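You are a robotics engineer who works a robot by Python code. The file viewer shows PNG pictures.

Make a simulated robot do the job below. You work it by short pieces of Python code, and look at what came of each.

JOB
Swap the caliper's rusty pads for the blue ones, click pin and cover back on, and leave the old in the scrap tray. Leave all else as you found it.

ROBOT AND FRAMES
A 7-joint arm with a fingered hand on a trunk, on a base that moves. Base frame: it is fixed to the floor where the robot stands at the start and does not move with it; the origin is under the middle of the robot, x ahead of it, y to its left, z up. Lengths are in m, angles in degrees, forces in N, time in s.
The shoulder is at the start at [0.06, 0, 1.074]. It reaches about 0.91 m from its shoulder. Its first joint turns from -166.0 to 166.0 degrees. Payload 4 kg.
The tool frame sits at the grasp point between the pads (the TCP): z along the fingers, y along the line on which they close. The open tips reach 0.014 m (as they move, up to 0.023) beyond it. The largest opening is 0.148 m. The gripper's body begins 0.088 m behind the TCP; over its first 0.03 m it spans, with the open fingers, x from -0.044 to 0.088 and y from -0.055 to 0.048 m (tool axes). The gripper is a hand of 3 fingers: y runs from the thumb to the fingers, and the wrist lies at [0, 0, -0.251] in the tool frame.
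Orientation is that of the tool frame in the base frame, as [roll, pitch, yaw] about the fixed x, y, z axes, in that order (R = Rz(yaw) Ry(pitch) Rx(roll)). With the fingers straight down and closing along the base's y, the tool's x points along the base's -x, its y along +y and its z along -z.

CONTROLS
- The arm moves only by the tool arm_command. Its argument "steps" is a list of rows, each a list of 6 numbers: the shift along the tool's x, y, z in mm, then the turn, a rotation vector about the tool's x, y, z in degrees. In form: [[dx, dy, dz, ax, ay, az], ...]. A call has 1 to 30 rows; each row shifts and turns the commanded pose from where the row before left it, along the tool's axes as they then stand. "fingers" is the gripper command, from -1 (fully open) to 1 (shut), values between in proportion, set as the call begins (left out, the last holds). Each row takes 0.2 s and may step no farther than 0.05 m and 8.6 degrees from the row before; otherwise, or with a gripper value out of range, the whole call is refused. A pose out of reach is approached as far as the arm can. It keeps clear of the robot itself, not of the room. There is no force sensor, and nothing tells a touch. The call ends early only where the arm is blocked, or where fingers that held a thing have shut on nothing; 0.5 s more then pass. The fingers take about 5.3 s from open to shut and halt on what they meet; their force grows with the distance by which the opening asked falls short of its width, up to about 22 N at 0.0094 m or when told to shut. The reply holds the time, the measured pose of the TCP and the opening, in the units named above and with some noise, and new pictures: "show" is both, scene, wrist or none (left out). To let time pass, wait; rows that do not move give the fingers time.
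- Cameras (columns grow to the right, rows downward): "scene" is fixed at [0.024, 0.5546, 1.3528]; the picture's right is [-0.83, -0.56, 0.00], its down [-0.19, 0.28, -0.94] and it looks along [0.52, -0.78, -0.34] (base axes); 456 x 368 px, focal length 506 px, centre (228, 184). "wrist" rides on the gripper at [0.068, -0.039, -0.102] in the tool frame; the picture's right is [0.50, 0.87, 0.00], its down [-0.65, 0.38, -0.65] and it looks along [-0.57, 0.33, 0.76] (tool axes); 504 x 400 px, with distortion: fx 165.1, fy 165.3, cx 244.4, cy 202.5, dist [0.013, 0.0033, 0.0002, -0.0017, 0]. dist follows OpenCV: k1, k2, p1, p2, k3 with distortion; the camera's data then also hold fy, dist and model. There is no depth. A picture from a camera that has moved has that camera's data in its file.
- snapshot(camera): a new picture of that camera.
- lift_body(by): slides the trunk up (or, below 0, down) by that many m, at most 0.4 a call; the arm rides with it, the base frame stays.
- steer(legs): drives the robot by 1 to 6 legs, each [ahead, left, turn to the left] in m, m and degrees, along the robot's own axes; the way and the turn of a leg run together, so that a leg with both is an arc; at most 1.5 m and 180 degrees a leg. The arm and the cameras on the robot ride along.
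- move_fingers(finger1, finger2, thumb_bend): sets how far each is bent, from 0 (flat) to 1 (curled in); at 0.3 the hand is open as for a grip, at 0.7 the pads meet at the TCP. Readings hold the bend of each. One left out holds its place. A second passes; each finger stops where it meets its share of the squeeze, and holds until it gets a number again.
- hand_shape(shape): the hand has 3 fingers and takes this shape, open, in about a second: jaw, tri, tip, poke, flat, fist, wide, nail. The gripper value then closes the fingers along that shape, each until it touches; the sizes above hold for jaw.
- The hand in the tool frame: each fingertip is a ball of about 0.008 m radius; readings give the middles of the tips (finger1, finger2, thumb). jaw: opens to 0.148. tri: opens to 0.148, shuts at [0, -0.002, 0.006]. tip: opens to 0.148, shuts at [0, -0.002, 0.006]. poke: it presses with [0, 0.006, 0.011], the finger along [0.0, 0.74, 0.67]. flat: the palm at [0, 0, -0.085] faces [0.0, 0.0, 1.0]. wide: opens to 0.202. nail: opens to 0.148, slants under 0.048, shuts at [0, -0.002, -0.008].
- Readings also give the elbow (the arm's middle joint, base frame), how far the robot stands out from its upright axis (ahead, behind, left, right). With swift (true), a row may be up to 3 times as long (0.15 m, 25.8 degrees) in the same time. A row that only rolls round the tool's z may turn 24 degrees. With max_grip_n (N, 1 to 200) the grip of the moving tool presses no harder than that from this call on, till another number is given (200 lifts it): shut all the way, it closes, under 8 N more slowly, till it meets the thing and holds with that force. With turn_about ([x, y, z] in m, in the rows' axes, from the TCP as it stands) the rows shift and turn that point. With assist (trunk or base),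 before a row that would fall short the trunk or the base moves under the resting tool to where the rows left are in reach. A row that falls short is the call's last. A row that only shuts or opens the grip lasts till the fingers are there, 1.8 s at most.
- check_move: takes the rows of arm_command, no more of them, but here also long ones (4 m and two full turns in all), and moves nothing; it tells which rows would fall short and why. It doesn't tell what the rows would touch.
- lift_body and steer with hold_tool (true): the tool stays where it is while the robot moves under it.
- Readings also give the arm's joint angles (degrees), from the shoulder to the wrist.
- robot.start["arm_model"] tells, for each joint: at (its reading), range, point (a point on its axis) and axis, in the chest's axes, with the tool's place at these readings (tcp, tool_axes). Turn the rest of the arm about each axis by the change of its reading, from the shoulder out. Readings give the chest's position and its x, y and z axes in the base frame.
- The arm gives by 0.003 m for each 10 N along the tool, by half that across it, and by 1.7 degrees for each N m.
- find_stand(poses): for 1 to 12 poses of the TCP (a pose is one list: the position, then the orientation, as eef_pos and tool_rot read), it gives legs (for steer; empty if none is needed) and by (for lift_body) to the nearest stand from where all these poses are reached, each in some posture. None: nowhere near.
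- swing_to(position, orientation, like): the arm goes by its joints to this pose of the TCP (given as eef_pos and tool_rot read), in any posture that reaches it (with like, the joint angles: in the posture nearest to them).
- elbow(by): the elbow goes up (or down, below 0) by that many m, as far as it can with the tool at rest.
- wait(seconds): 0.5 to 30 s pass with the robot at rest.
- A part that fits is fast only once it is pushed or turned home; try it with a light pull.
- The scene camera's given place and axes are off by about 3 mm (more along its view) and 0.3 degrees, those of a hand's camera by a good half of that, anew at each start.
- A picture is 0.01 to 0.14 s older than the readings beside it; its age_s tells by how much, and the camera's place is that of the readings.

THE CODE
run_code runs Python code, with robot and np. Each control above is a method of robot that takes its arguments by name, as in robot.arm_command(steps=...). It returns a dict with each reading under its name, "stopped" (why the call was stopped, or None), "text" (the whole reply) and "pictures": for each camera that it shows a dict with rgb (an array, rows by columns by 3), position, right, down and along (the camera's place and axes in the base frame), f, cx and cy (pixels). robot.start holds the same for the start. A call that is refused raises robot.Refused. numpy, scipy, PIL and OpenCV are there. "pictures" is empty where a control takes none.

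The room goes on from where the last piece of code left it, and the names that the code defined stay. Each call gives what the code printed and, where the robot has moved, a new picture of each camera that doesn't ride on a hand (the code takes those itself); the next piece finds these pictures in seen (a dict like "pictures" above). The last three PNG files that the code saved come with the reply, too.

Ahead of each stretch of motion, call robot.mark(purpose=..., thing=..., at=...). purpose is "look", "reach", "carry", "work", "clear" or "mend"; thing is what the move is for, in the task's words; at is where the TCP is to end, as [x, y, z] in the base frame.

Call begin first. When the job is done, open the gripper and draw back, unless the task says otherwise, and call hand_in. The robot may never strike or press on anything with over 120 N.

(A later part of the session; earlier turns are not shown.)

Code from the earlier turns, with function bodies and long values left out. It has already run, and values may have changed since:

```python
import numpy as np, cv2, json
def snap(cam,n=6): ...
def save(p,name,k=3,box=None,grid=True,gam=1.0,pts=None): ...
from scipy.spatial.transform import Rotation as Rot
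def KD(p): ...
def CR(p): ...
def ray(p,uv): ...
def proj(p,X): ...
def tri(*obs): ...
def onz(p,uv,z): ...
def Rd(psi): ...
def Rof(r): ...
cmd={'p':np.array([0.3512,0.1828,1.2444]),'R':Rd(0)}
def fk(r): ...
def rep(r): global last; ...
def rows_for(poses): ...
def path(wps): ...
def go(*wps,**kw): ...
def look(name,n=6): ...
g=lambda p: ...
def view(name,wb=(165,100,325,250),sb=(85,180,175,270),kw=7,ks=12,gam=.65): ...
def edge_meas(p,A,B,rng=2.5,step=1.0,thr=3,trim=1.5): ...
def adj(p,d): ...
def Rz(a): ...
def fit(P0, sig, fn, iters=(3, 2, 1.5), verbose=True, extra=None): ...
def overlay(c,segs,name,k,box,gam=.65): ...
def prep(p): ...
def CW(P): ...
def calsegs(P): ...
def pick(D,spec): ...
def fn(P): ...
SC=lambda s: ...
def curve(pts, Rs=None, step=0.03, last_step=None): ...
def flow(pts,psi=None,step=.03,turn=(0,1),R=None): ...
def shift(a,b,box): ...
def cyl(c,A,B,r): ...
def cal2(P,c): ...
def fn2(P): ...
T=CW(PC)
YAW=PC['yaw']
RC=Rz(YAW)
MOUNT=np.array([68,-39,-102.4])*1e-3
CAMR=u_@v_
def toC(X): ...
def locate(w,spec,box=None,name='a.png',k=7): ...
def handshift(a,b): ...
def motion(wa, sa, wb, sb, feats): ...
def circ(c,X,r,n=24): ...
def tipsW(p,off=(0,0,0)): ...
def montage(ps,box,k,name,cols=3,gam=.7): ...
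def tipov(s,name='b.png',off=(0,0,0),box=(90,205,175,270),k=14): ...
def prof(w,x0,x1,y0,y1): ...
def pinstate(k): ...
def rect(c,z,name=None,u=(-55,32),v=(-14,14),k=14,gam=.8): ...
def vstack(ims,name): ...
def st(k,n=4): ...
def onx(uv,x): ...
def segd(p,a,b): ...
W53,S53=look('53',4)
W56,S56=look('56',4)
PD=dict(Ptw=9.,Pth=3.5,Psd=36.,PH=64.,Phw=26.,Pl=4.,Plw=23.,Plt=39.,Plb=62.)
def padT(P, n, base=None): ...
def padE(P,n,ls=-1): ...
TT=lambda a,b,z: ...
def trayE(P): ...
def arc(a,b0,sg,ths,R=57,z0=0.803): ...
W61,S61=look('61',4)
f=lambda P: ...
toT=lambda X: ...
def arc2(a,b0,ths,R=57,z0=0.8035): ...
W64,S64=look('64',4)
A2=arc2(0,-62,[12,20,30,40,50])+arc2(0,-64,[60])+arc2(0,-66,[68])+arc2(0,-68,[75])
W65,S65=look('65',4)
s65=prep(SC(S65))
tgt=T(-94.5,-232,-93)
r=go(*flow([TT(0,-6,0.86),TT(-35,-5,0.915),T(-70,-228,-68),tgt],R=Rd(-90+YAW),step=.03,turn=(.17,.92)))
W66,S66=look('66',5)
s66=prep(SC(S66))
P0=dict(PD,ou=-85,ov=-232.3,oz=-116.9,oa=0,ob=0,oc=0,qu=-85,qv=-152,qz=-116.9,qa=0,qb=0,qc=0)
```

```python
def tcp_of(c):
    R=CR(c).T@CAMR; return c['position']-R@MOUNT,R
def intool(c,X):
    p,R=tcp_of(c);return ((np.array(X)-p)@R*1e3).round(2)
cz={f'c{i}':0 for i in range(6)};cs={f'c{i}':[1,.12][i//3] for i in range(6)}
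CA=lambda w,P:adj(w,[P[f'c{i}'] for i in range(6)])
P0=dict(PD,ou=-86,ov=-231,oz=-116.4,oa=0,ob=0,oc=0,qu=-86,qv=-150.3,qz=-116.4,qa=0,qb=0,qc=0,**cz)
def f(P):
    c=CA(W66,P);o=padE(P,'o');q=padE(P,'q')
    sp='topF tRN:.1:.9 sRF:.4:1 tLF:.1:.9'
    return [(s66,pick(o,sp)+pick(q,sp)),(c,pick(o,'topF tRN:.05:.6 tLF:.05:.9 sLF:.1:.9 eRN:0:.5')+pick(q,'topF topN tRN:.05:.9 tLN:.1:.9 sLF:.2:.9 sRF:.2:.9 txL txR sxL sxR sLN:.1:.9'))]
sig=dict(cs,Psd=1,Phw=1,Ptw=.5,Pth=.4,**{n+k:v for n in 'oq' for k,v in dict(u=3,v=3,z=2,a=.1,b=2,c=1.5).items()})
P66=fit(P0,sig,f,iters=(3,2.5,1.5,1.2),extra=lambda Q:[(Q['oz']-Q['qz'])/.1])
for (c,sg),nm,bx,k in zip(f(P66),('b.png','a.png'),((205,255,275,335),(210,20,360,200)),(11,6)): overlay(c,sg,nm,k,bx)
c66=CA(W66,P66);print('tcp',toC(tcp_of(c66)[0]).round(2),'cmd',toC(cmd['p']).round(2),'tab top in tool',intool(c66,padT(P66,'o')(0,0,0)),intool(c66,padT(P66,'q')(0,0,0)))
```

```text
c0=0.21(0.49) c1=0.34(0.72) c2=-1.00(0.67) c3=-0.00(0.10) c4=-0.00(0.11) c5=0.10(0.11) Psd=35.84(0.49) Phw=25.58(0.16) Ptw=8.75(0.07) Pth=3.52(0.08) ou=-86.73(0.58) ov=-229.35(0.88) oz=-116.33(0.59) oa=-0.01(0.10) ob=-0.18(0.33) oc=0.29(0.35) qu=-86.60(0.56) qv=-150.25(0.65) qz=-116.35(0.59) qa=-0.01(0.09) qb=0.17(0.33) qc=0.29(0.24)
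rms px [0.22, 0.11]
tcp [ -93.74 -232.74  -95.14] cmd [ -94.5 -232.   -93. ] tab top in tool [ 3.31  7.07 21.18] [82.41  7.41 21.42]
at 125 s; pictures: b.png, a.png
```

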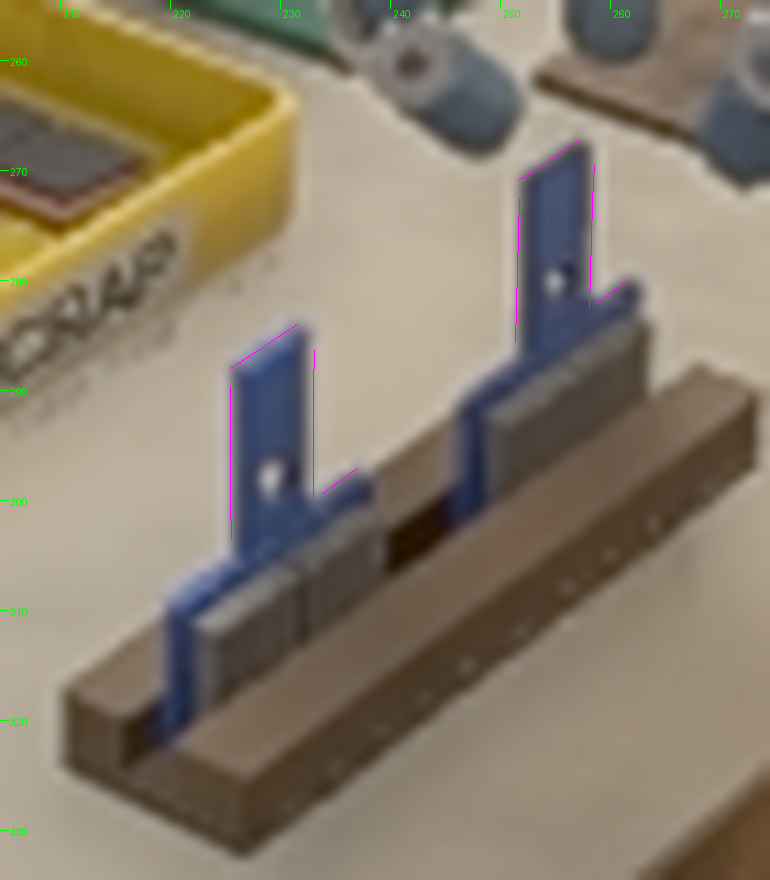

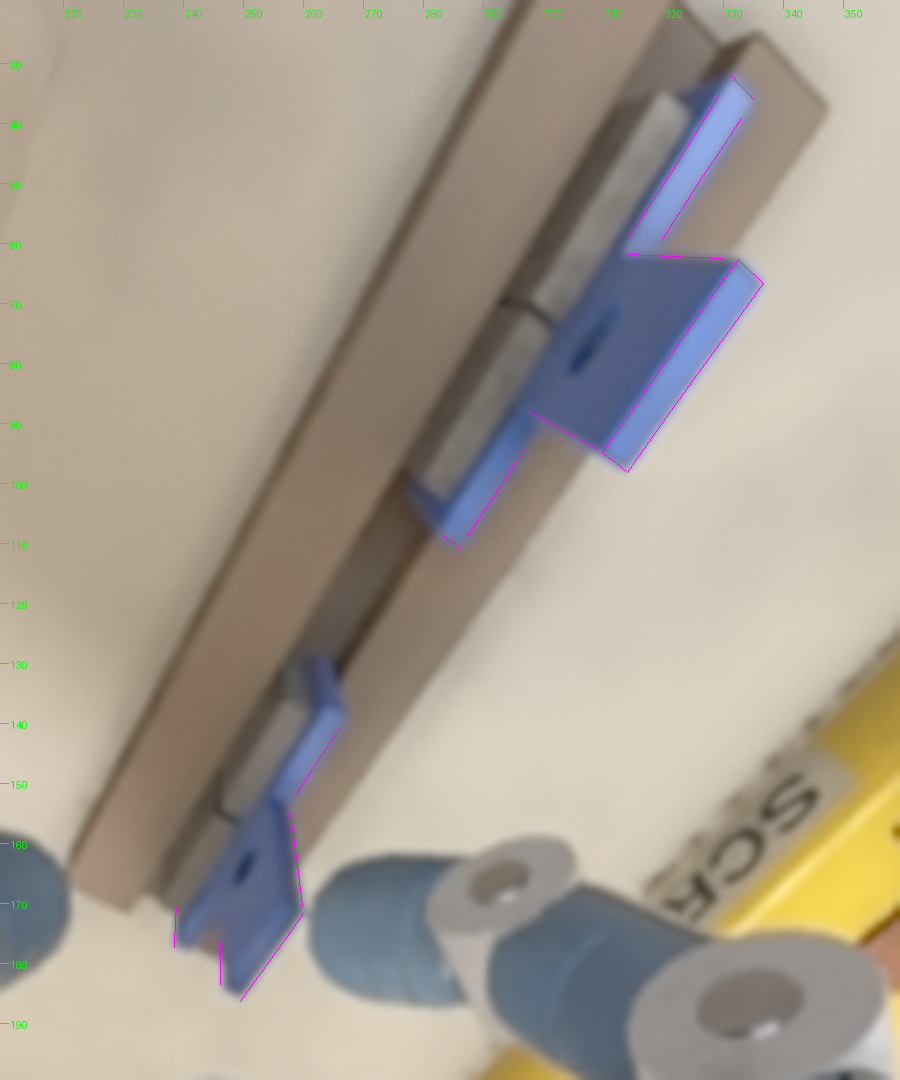

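```python
PD.update(Psd=36,Phw=25.5,Ptw=8.75,Pth=3.5,Pl=4)
tgt=T(-96.4,-229.6,-116.0)
r=go((T(-96.4,-229.6,-99),None,.008),(tgt,None,0.008),fingers=0.42)
W67,S67=look('67',5)
s67=prep(SC(S67));prep(W67)
def f(P):
    c=CA(W67,P);o=padE(P,'o');q=padE(P,'q')
    return [(c,pick(o,'topF topN tRN:.05:.6 tLF:.05:.9 sLF:.1:.9 eRN:0:.5')+pick(q,'topF topN tRN:.05:.9 tLN:.1:.9 sRF:.2:.9 txL txR sxR'))]
P67=fit(dict(P66,**cz),cs,f,iters=(4,3,2,1.2))
c67=CA(W67,P67);overlay(c67,f(P67)[0][1],'a.png',5,(190,0,390,230))
print('tcp',toC(tcp_of(c67)[0]).round(2),'cmd',toC(cmd['p']).round(2),'tab top in tool',intool(c67,padT(P66,'o')(0,0,0)))
tipov(S67,box=(215,245,300,315))
```

```text
t 126.2 stop None pos [0.4451, -0.1862, 0.8712] rot [-179.9, -0.1, 85.2] err mm [-1.1 -1.2 -0.6] fk [-0.  -1.3  0.2] gap 0.0435 bend [0.58, 0.58, 0.58]
   tips [[26.3, 14.3, 5.9], [-25.9, 15.0, 6.3], [0.2, -28.7, 6.3]] q [9.6, 30.8, -20.0, 111.7, 15.8, 40.4, -34.3] chest [0.0014, -0.0002, 1.0756]
   extra {"joints allow a turn about the tool's z of": [240.0, -200.0]}
c0=0.25(0.22) c1=0.83(0.22) c2=-0.12(0.20) c3=0.09(0.09) c4=0.20(0.09) c5=0.01(0.06)
rms px [0.11]
tcp [ -97.42 -230.65 -117.54] cmd [ -96.4 -229.6 -116. ] tab top in tool [ 1.26 10.69 -1.27]
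at 126 s; pictures: scene, a.png, b.png
```

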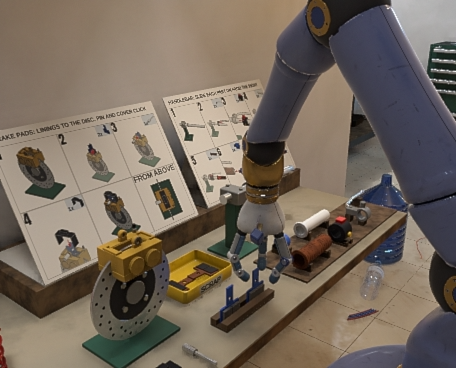

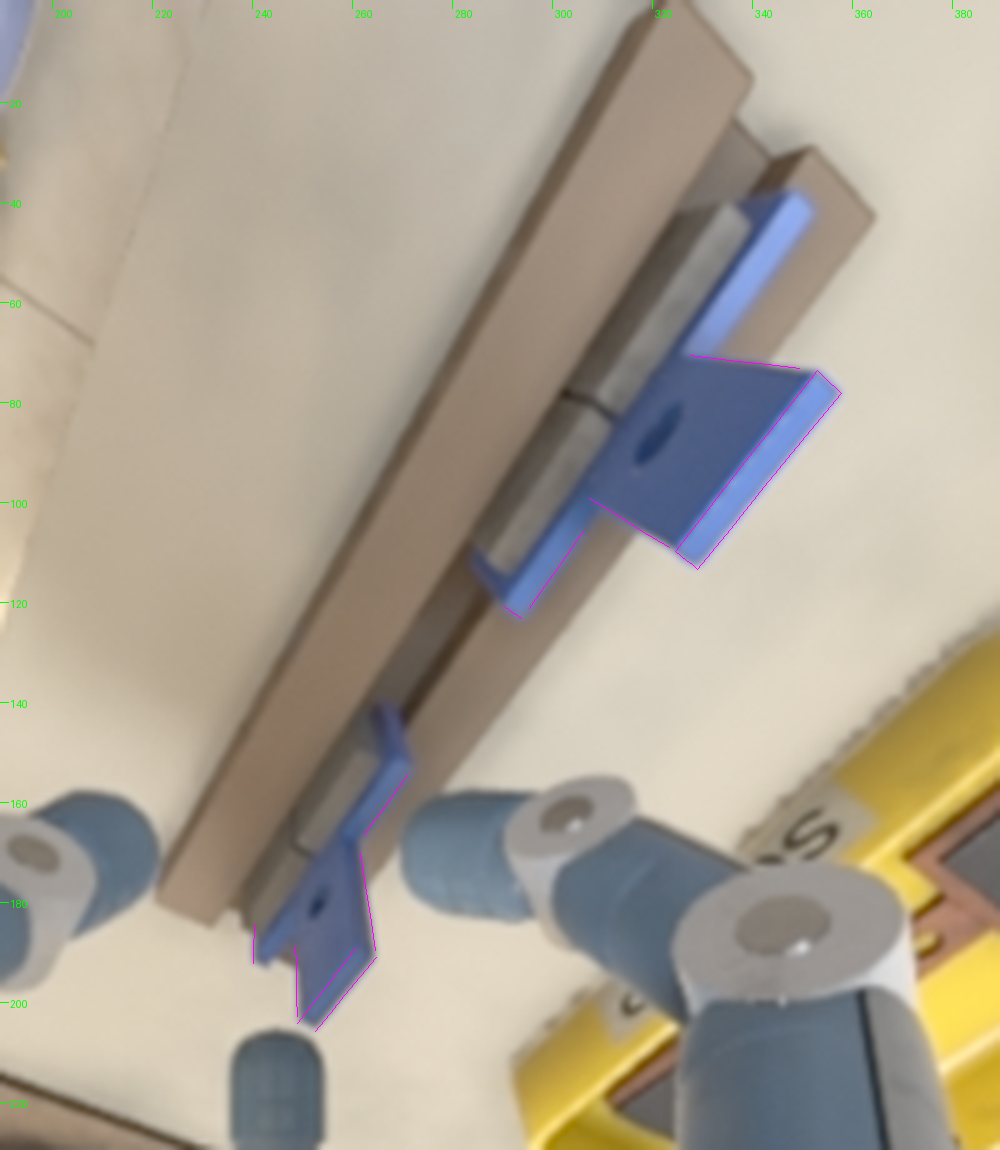

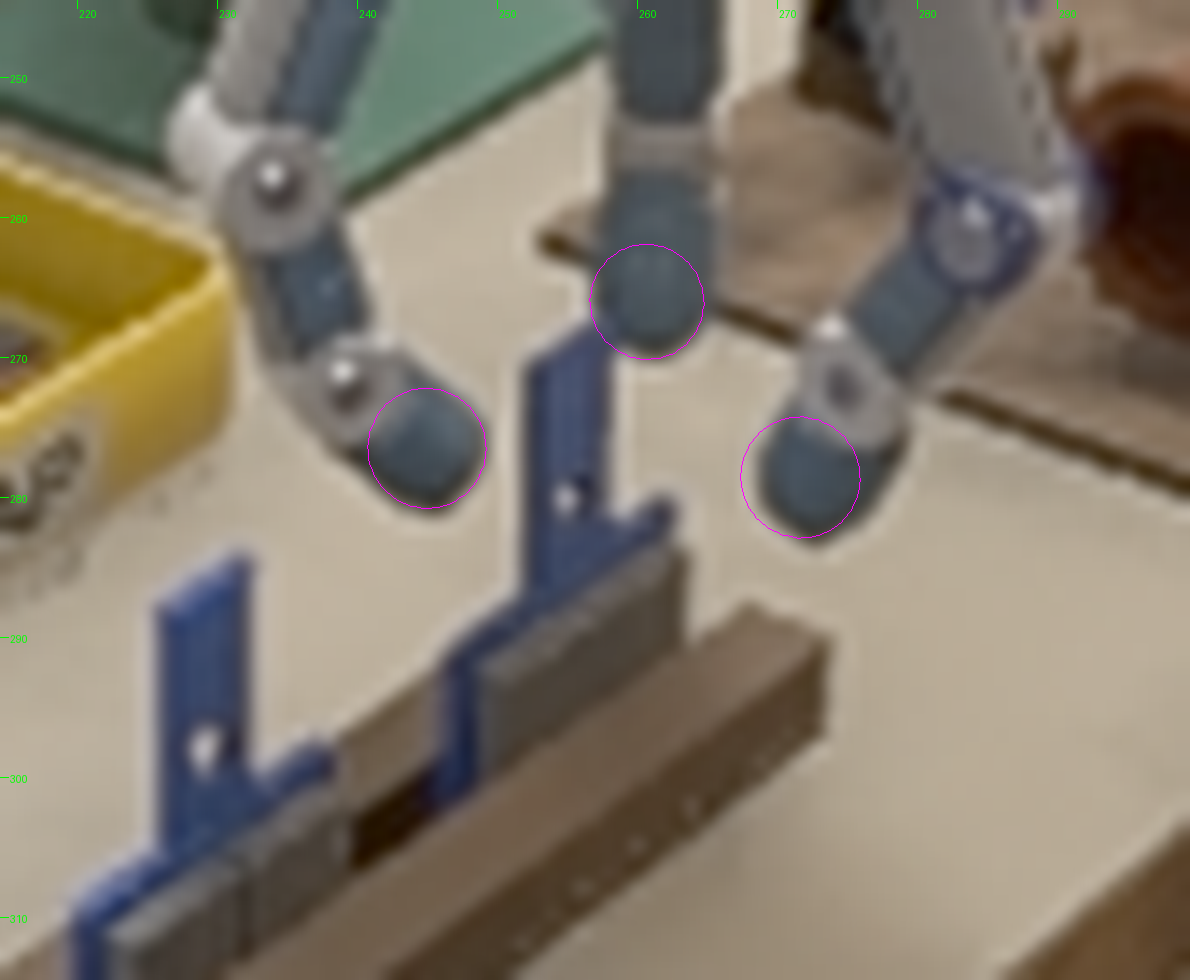

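```python
r=robot.move_fingers(finger1=0.75,finger2=0.75); rep(r)
W68,S68=look('68',4)
s68=prep(SC(S68));prep(W68)
def f(P):
    c=CA(W68,P);o=padE(P,'o');q=padE(P,'q')
    return [(c,pick(o,'topF:.4:1 topN:.4:1 tRN:.4:.6 sLF:.3:.9 sLN:.3:.9 sxL sxR eLF:0:.5 eRN:0:.5')+pick(q,'topF topN tRN:.05:.9 tLN:.1:.9 sRF:.2:.9 txL txR sxR')),(s68,pick(o,'tRN:.4:.9 sRF:.4:1 tLF:.6:.9'))]
P68=fit(dict(P66,**cz),dict(cs,ou=3,ov=1.5,oz=.7,oa=1,ob=3,oc=2),f,iters=(3,2,1.2))
c68=CA(W68,P68);overlay(c68,f(P68)[0][1],'a.png',5,(190,0,390,230))
print('tcp',toC(tcp_of(c68)[0]).round(2),'cmd',toC(cmd['p']).round(2),'tab top in tool',intool(c68,padT(P68,'o')(0,0,0)),intool(c68,padT(P68,'o')(0,0,-64.5)))
tipov(S68,box=(215,245,300,315))
```

```text
t 127.4 stop None pos [0.4452, -0.1861, 0.8709] rot [-179.9, -0.3, 85.1] err mm [-1.  -1.1 -0.9] fk [ 0.2 -1.1  0.1] gap 0.0247 bend [0.66, 0.65, 0.58]
   tips [[14.6, 7.9, 4.9], [-17.1, 7.8, 6.2], [0.2, -28.7, 6.3]] q [9.6, 30.8, -20.0, 111.7, 15.9, 40.4, -34.3] chest [0.0015, -0.0002, 1.0756]
c0=0.32(0.26) c1=0.91(0.22) c2=-0.37(0.29) c3=0.05(0.10) c4=0.16(0.10) c5=0.05(0.10) ou=-88.94(0.28) ov=-228.68(0.37) oz=-116.41(0.47) oa=-0.08(0.59) ob=-2.25(0.26) oc=-0.04(0.29)
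rms px [0.11, 0.27]
tcp [ -97.14 -230.6  -118.  ] cmd [ -96.4 -229.6 -116. ] tab top in tool [ 1.89  8.2  -1.63] [ 1.52 11.06 62.8 ]
at 127 s; pictures: scene, a.png, b.png
```

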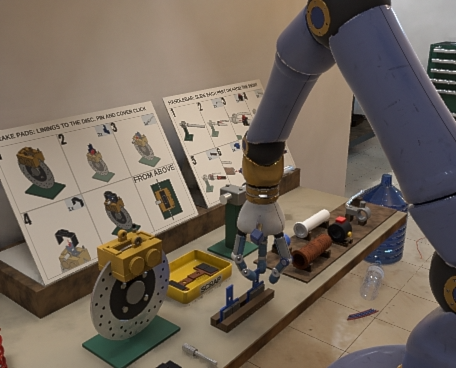

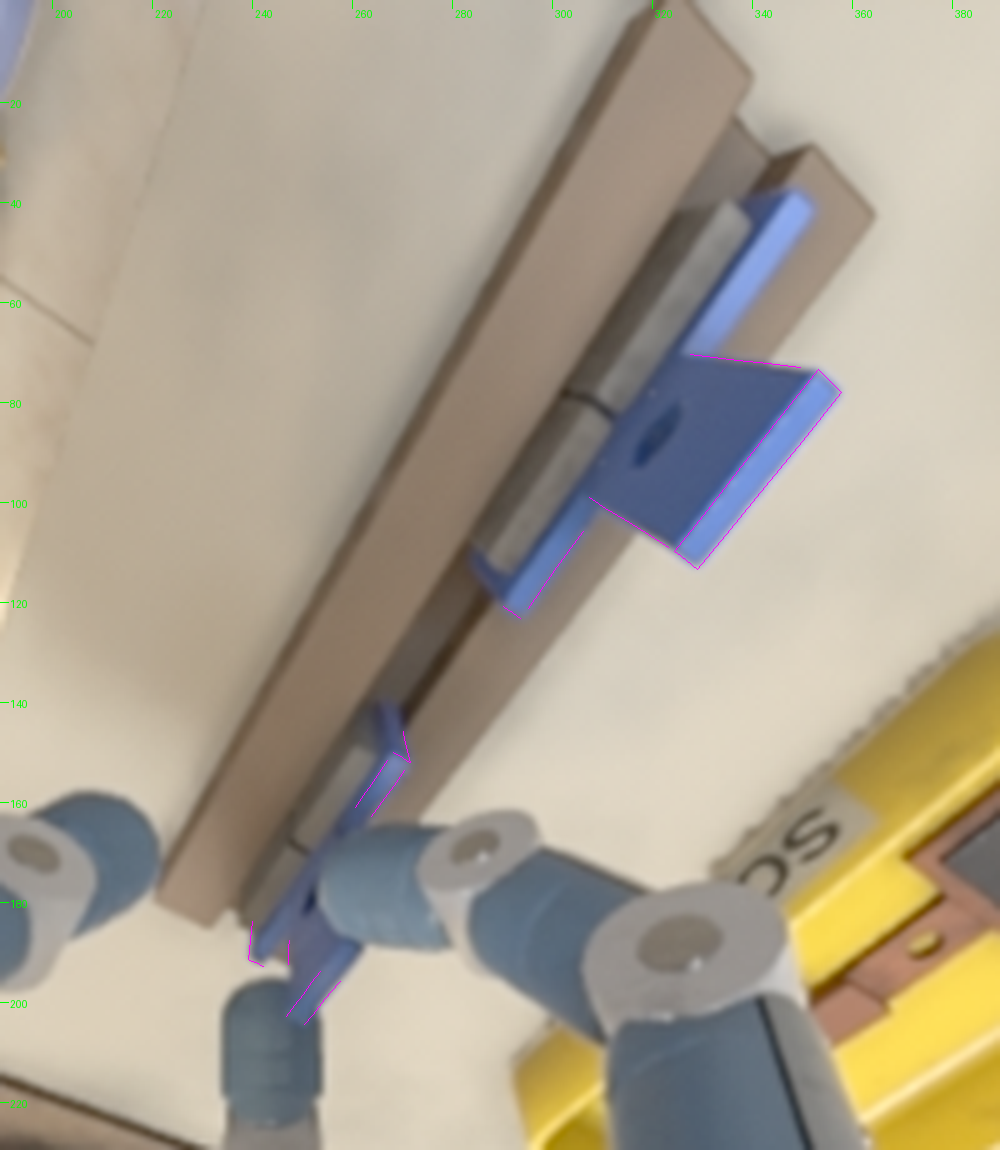

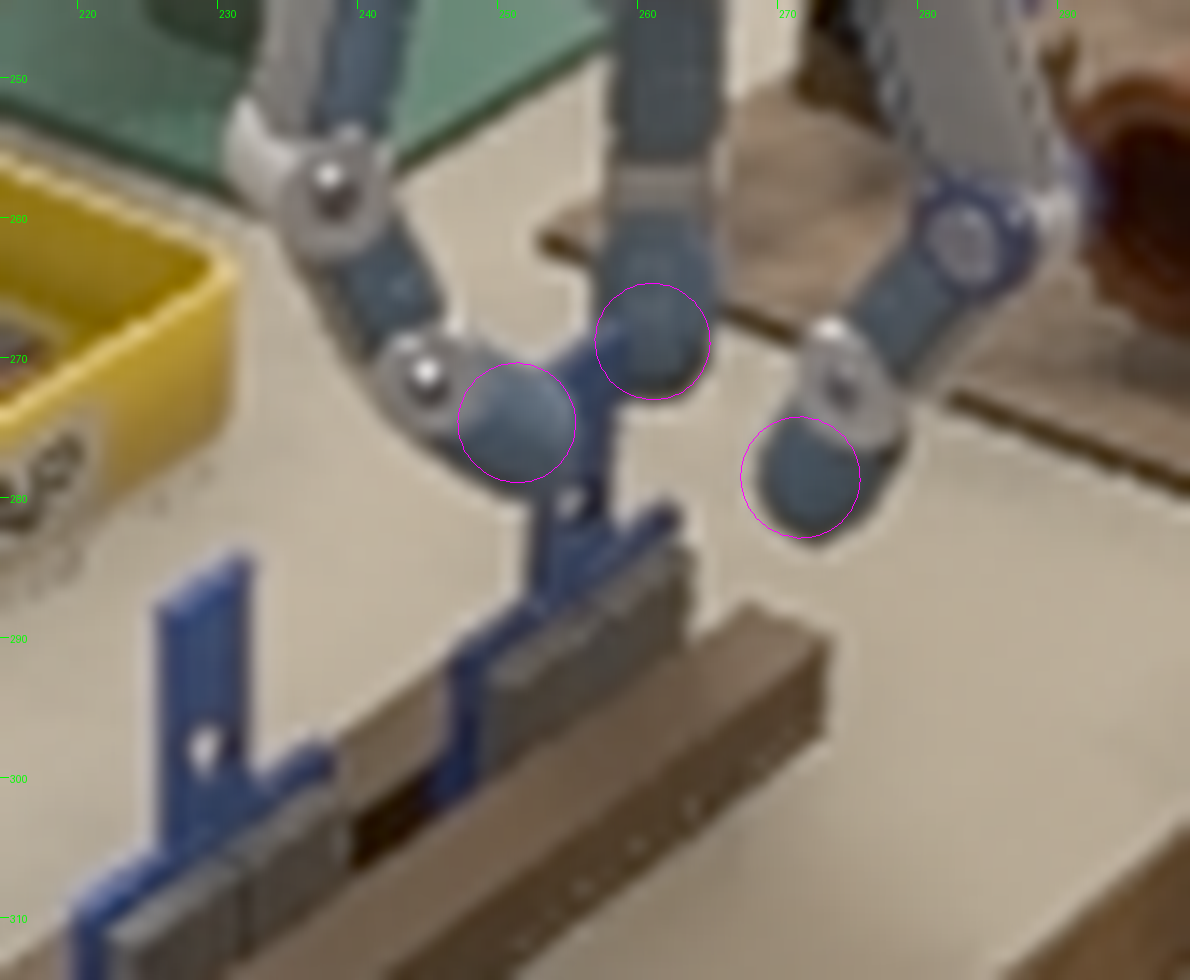

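```python
Rv=lambda d:Rot.from_rotvec(RC[:,1]*np.radians(d)).as_matrix()
Ru=lambda d:Rot.from_rotvec(RC[:,0]*np.radians(d)).as_matrix()
tgt=T(0.5,-1,87)
robot.mark(purpose='carry',thing='first blue pad to the far slot',at=list(map(float,T(1,-1,35))))
r=go((T(-96.4,-229.6,-108),None,.008),(T(-96.4,-229.6,-94),None,.015),*flow([T(-92,-222,-55),T(-68,-175,25),T(-18,-70,98),T(-1,-12,101),tgt],R=Rv(2.4)@Rd(-90+YAW),step=.025,turn=(.1,.8)))
W69,S69=look('69',6)
c69=locate(W69,'bN:0:.6 bF:0:.25 bL bNL bFL gN gL:0:.3 wN:0:.25 wL:0:.7')
s69=prep(SC(S69))
def padfit(c,s,P0,sw,ss,bw=(205,105,300,220),bs=(95,180,165,260),kw=9,ks=13):
    f=lambda P:[(c,pick(padE(P,'o',P.get('ls',-1)),sw)),(s,pick(padE(P,'o',P.get('ls',-1)),ss))]
    P=fit(P0,dict(ou=2,ov=2,oz=1,oa=1.5,ob=3,oc=3),f,iters=(3,2,1.5,1.2))
    for (cc,sg),nm,bx,k in zip(f(P),('a.png','b.png'),(bw,bs),(kw,ks)): overlay(cc,sg,nm,k,bx)
    F=padT(P,'o');print('top',toC(F(0,0,0)).round(2),'bottom L,C,R',[toC(F(0,b,-64.5)).round(2) for b in (25.5,0,-25.5)],'in tool',intool(c,F(0,0,0)),intool(c,F(0,0,-64.5)))
    return P
def guess(c,top,**k):
    p,R=tcp_of(c);o=toC(p+R@np.array(top)*1e-3);return dict(PD,**dict(dict(ou=o[0],ov=o[1],oz=o[2],oa=0,ob=0,oc=0),**k))
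P69=padfit(c69,s69,guess(c69,(1.5,8.2,-1.6)),'topF:.4:1 topN:.4:1 tRN:.4:.8 sLF:.3:.9 sLN:.3:.9 sxL sxR eLF:0:.8','topF:.2:.7 tRN:.4:.9 sRF:.3:1 eRN:0:.2 eLF:0:.8 sLF:.5:1')
```

```text
t 131.3 stop None pos [0.5616, 0.0337, 1.0741] rot [-177.7, 0.0, 85.0] err mm [-1.5 -0.4 -0.7] fk [ 0.2 -0.6 -0.9] gap 0.0245 bend [0.66, 0.65, 0.58]
   tips [[14.3, 7.0, 4.8], [-15.5, 6.5, 6.3], [0.2, -28.7, 6.3]] q [-15.9, 28.8, -18.9, 73.8, 9.3, 81.3, 2.4] chest [0.0014, -0.0, 1.0731]
   extra {"joints allow a turn about the tool's z of": [200.0, -190.0]}
c0=1.20(0.28) c1=1.14(0.29) c2=0.03(0.49) c3=-0.05(0.06) c4=0.11(0.07) c5=0.00(0.10)
rms px [0.14]
tcp in caliper [-0.29 -1.44 86.3 ] cmd [ 0.5 -1.  87. ] rot err [0.03 0.22 0.03]
ou=8.29(0.13) ov=0.35(0.45) oz=85.14(0.26) oa=-1.32(0.58) ob=-0.22(0.36) oc=-0.30(0.66)
rms px [0.17, 0.2]
top [ 8.29  0.35 85.14] bottom L,C,R [array([ 8.66, 24.36, 20.07]), array([ 8.53, -1.13, 20.65]), array([  8.39, -26.62,  21.24])] in tool [1.79 8.62 0.77] [ 0.3  11.81 65.17]
at 131 s; pictures: scene, a.png, b.png
```

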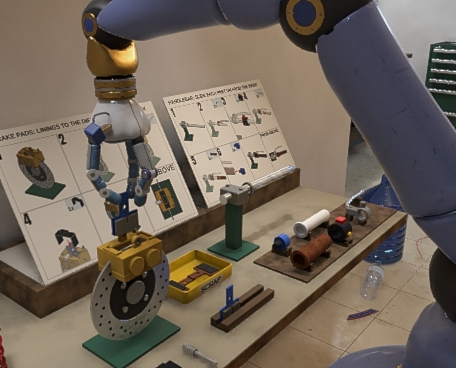

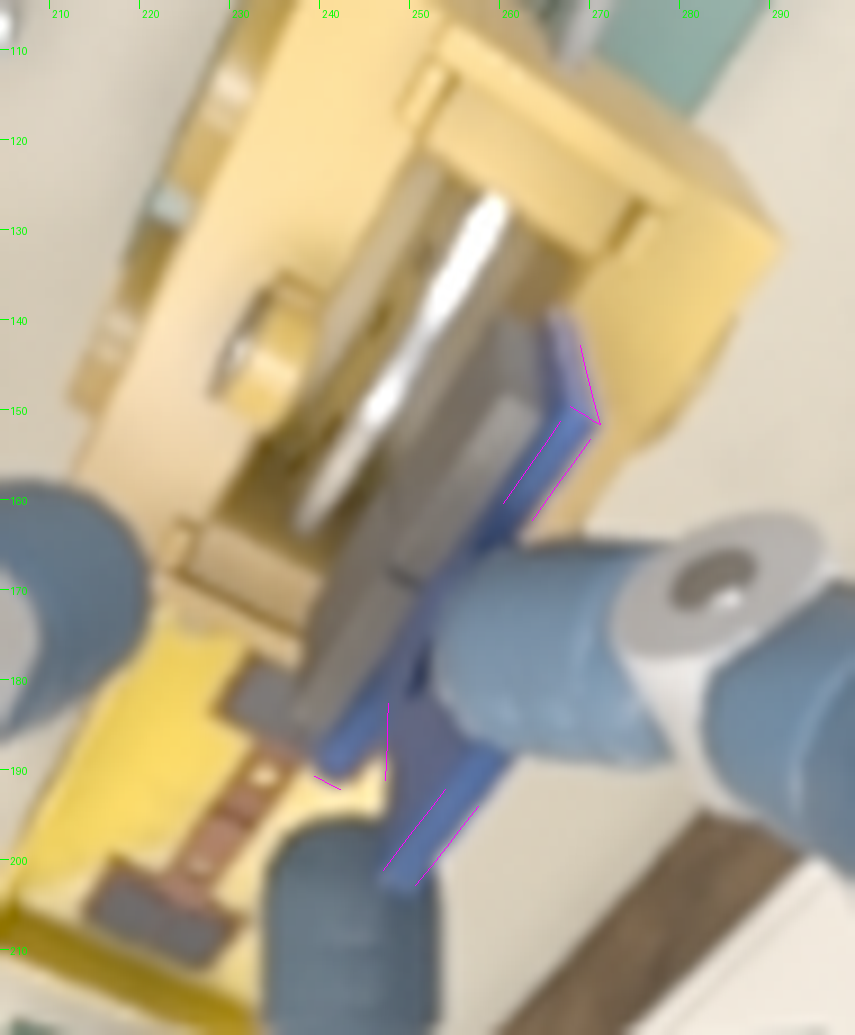

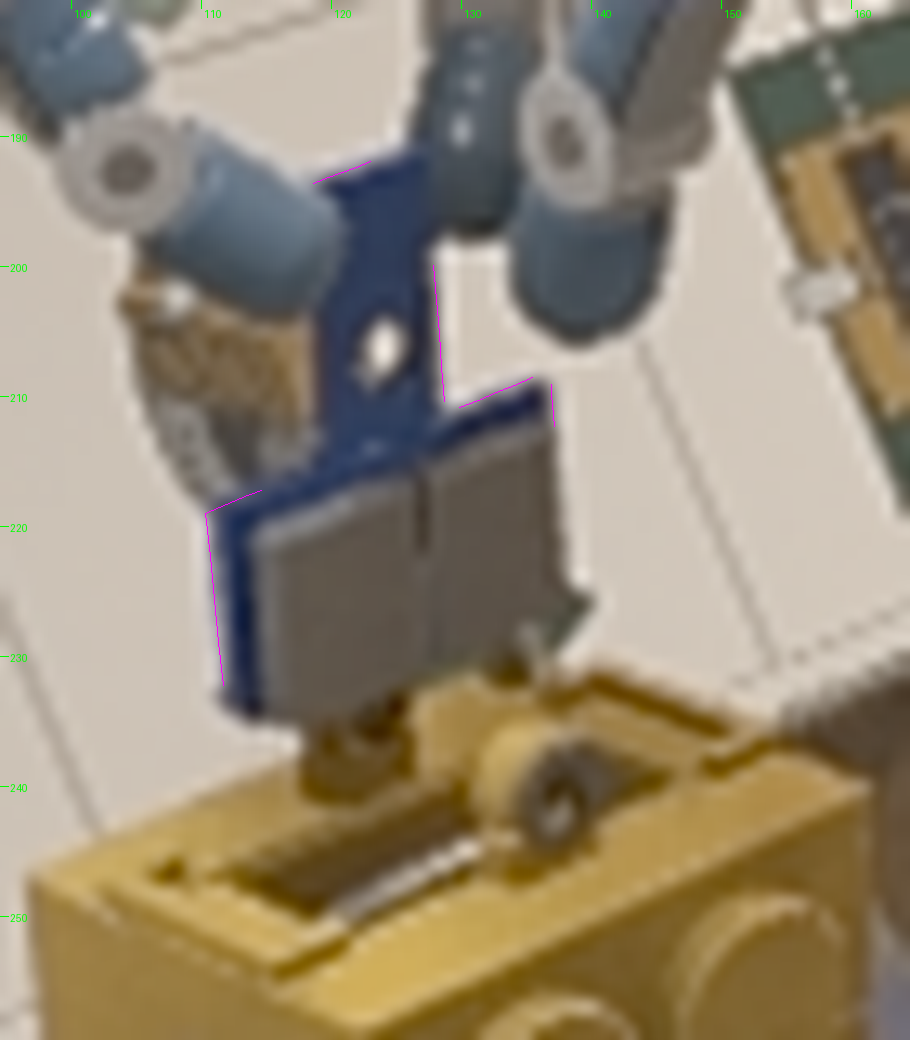

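```python
r=go((T(1.9,-0.4,80),None,.008),(T(1.9,-0.4,69),None,.006))
W70,S70=look('70',6)
c70=locate(W70,'bN:0:.5 bF:0:.2 bL bNL bFL gN gL:0:.3 wN:0:.25 wL:0:.6')
s70=prep(SC(S70))
SWF='topF:.4:1 topN:.4:1 tRN:.4:.8 sLF:.3:.9 sLN:.3:.9 sxL sxR eLF:0:.8'
P70=padfit(c70,s70,guess(c70,(1.5,8.4,-0.5)),SWF,'topF:.2:.7 tRN:.4:.7 sRF:.4:1 eRN:0:.2 eLF:0:.8',bs=(95,190,165,265))
```

```text
t 132.4 stop None pos [0.5642, 0.0325, 1.0589] rot [-177.7, -0.1, 84.9] err mm [-0.3 -2.   2.1] fk [ 0.4 -0.8 -0.1] gap 0.0245 bend [0.66, 0.65, 0.58]
   tips [[14.3, 7.0, 4.8], [-15.5, 6.5, 6.3], [0.2, -28.7, 6.3]] q [-15.8, 29.4, -18.6, 75.9, 9.5, 78.5, 2.2] chest [0.0013, 0.0002, 1.0731]
   extra {"joints allow a turn about the tool's z of": [200.0, -190.0]}
c0=0.05(0.26) c1=0.50(0.26) c2=0.55(0.43) c3=0.00(0.06) c4=0.15(0.07) c5=-0.04(0.10)
rms px [0.14]
tcp in caliper [ 0.92 -1.38 69.66] cmd [ 1.9 -0.4 69. ] rot err [0.13 0.09 0.06]
ou=9.68(0.15) ov=-0.15(0.47) oz=68.13(0.30) oa=-1.24(0.64) ob=-0.69(0.36) oc=-0.01(0.64)
rms px [0.18, 0.17]
top [ 9.68 -0.15 68.13] bottom L,C,R [array([10.47, 23.95,  3.1 ]), array([10.46, -1.54,  3.65]), array([ 10.45, -27.04,   4.2 ])] in tool [1.22 8.82 1.15] [-0.31 12.41 65.53]
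at 132 s; pictures: scene, a.png, b.png
```

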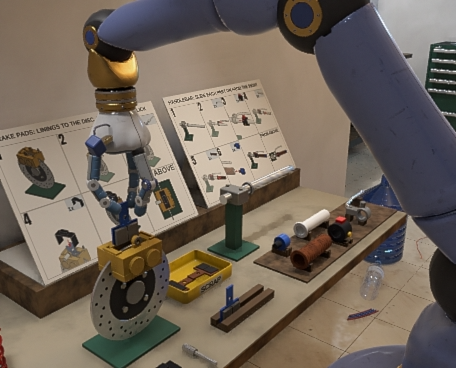

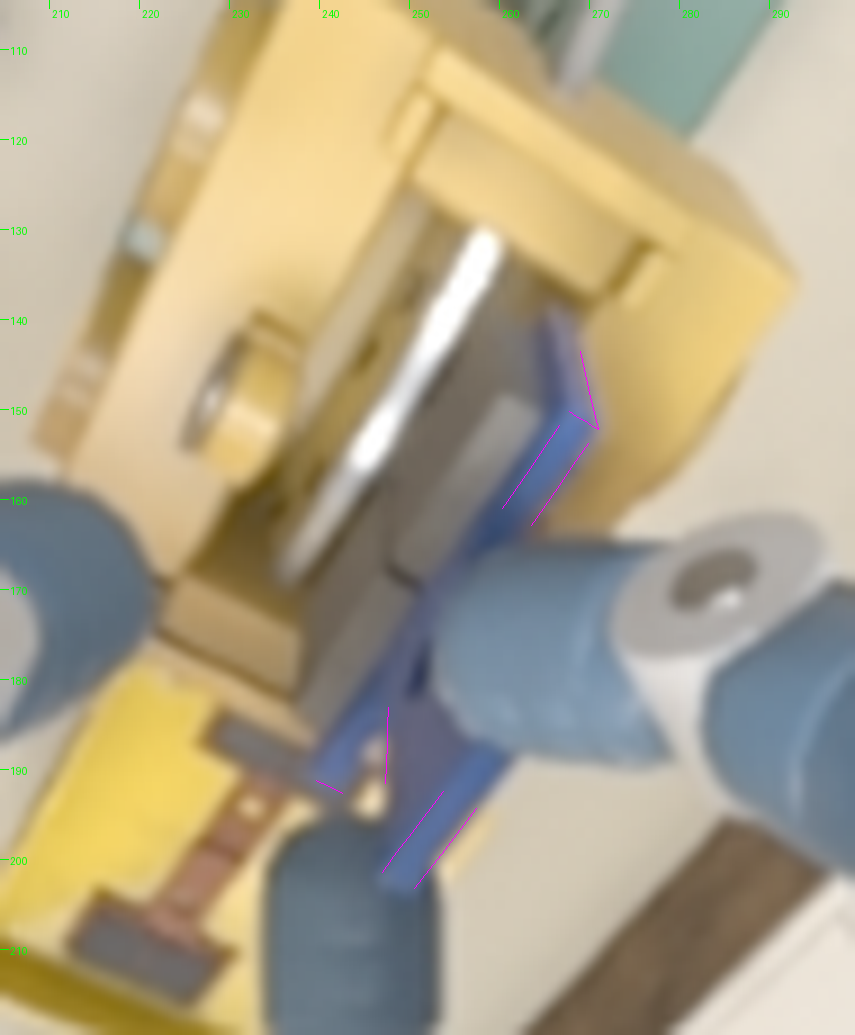

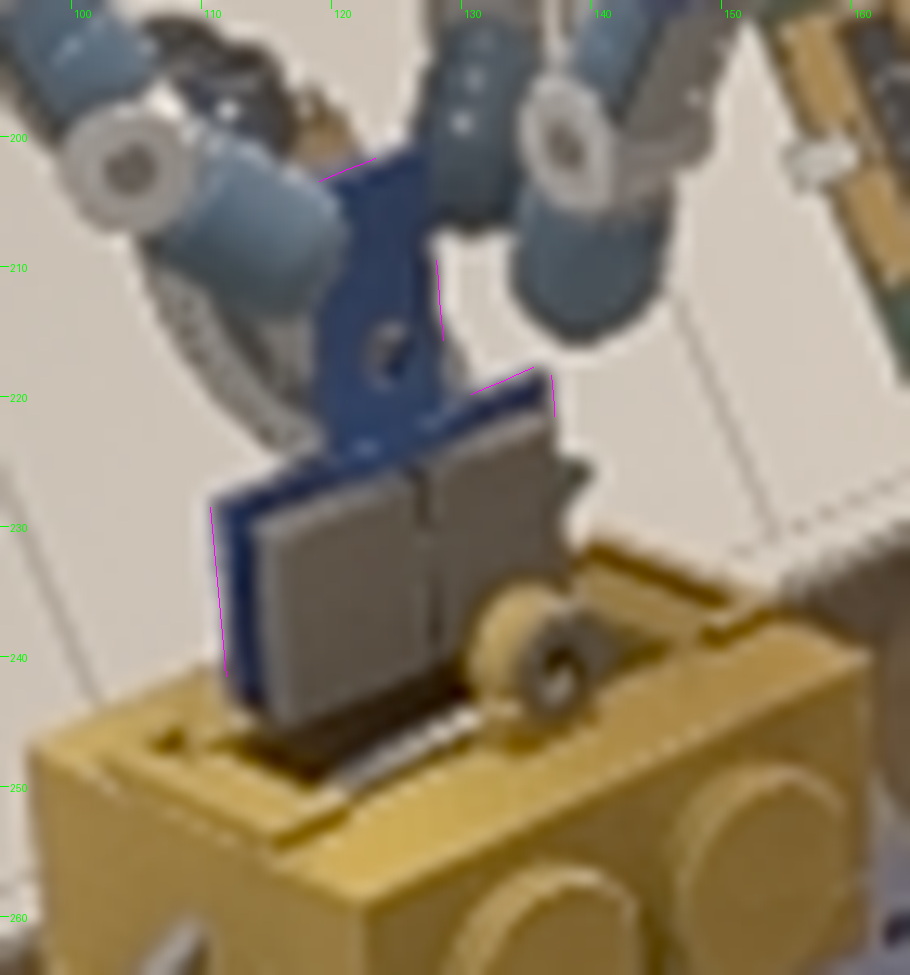

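```python
robot.mark(purpose='work',thing='first blue pad (slide into the far slot)',at=list(map(float,T(1.5,0.4,36))))
r=go((T(1.6,0.5,67),None,.003),(T(1.6,0.5,57),None,.003))
W71,S71=look('71',5)
c71=locate(W71,'bN:0:.4 bF:0:.2 bL bNL bFL gN gL:0:.3 wN:0:.25 wL:0:.6')
s71=prep(SC(S71))
P71=padfit(c71,s71,guess(c71,(1.5,8.6,0.5)),SWF,'topF:.2:.7 tRN:.4:.55 sRF:.4:1 eLF:0:.6',bs=(95,190,165,265))
```

```text
t 133.8 stop None pos [0.564, 0.0352, 1.0458] rot [-177.7, -0.1, 84.9] err mm [-0.3 -0.3  1. ] fk [ 0.6 -2.2 -0.1] gap 0.0245 bend [0.66, 0.65, 0.58]
   tips [[14.3, 7.0, 4.8], [-15.5, 6.5, 6.3], [0.2, -28.7, 6.3]] q [-15.8, 29.8, -18.5, 77.4, 9.6, 76.7, 2.1] chest [0.0014, 0.0002, 1.0731]
   extra {"joints allow a turn about the tool's z of": [200.0, -190.0]}
c0=0.22(0.24) c1=-0.50(0.25) c2=-0.10(0.39) c3=-0.07(0.06) c4=0.10(0.06) c5=-0.05(0.10)
rms px [0.15]
tcp in caliper [ 0.62 -1.41 58.32] cmd [ 1.6  0.5 57. ] rot err [0.13 0.07 0.05]
ou=9.64(0.17) ov=-1.21(0.64) oz=56.30(0.35) oa=0.32(0.93) ob=-0.03(0.46) oc=-0.44(0.84)
rms px [0.19, 0.3]
top [ 9.64 -1.21 56.3 ] bottom L,C,R [array([ 9.87, 24.64, -8.06]), array([ 9.67, -0.86, -8.2 ]), array([  9.48, -26.36,  -8.34])] in tool [0.19 9.1  1.63] [ 0.4  11.92 66.07]
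at 134 s; pictures: scene, a.png, b.png
```

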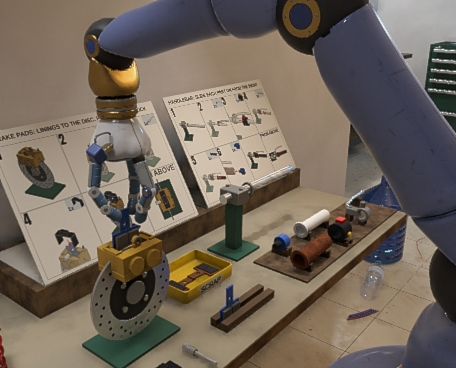

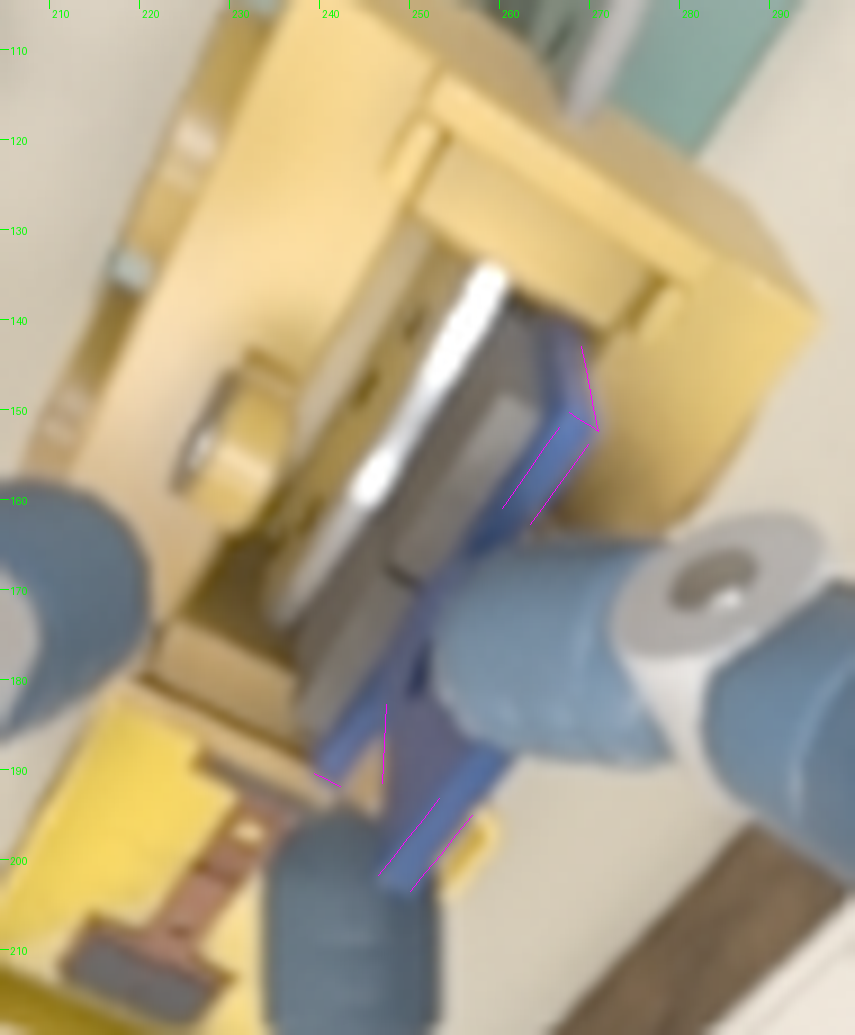

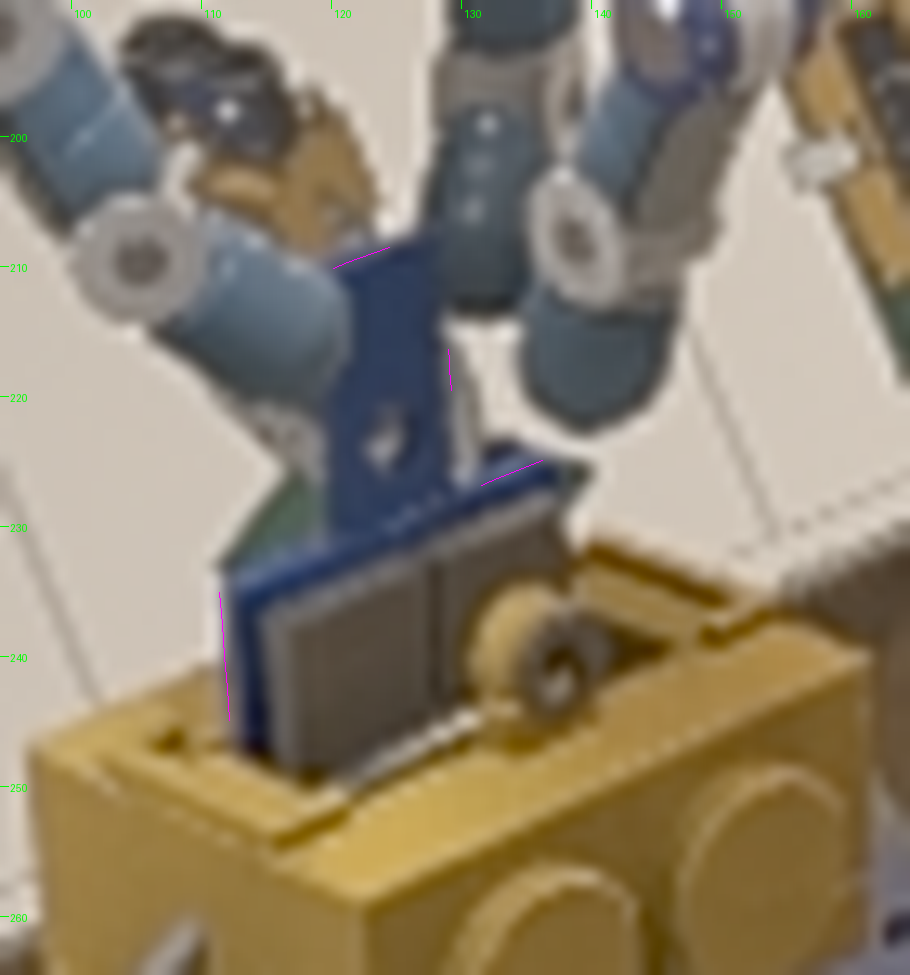

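```python
r=go((T(1.6,1.2,40),None,.005),(T(1.6,1.2,33.8),None,.003))
W72,S72=look('72',5)
c72=locate(W72,'bN:0:.35 bF:0:.15 bL bNL bFL gN gL:0:.3 wN:0:.25 wL:0:.6')
s72=prep(SC(S72))
P72=padfit(c72,s72,guess(c72,(1.0,8.6,-0.5)),'topF:.4:1 topN:.4:1 tRN:.4:.8 sLF:.3:.9 sLN:.3:.9 sxL sxR','topF:.2:.7 tRN:.3:.55',bs=(95,200,165,265))
montage([S61,S72],(105,212,150,258),12,'c.png',cols=2)
```

```text
t 135.3 stop None pos [0.5638, 0.0351, 1.0236] rot [-177.7, -0.1, 84.9] err mm [-0.5 -1.1  2. ] fk [-0.1 -1.3  1.2] gap 0.0245 bend [0.66, 0.65, 0.58]
   tips [[14.3, 7.0, 4.8], [-15.5, 6.5, 6.3], [0.2, -28.7, 6.3]] q [-15.9, 30.5, -18.1, 80.2, 9.8, 73.2, 1.9] chest [0.0014, 0.0002, 1.0731]
   extra {"joints allow a turn about the tool's z of": [200.0, -190.0]}
c0=1.24(0.20) c1=-0.19(0.22) c2=0.65(0.30) c3=-0.02(0.06) c4=0.16(0.06) c5=-0.08(0.09)
rms px [0.16]
tcp in caliper [ 0.28 -0.17 36.66] cmd [ 1.6  1.2 33.8] rot err [ 0.12  0.1  -0.03]
ou=8.19(0.23) ov=1.46(0.57) oz=37.33(0.45) oa=-0.63(0.77) ob=-1.04(0.56) oc=-0.46(0.96)
rms px [0.21, 0.13]
top [ 8.19  1.46 37.33] bottom L,C,R [array([  9.56,  26.24, -27.44]), array([  9.35,   0.74, -27.16]), array([  9.14, -24.76, -26.88])] in tool [ 1.63  7.87 -1.01] [ 0.79 11.86 63.36]
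at 135 s; pictures: scene, a.png, b.png, c.png
```

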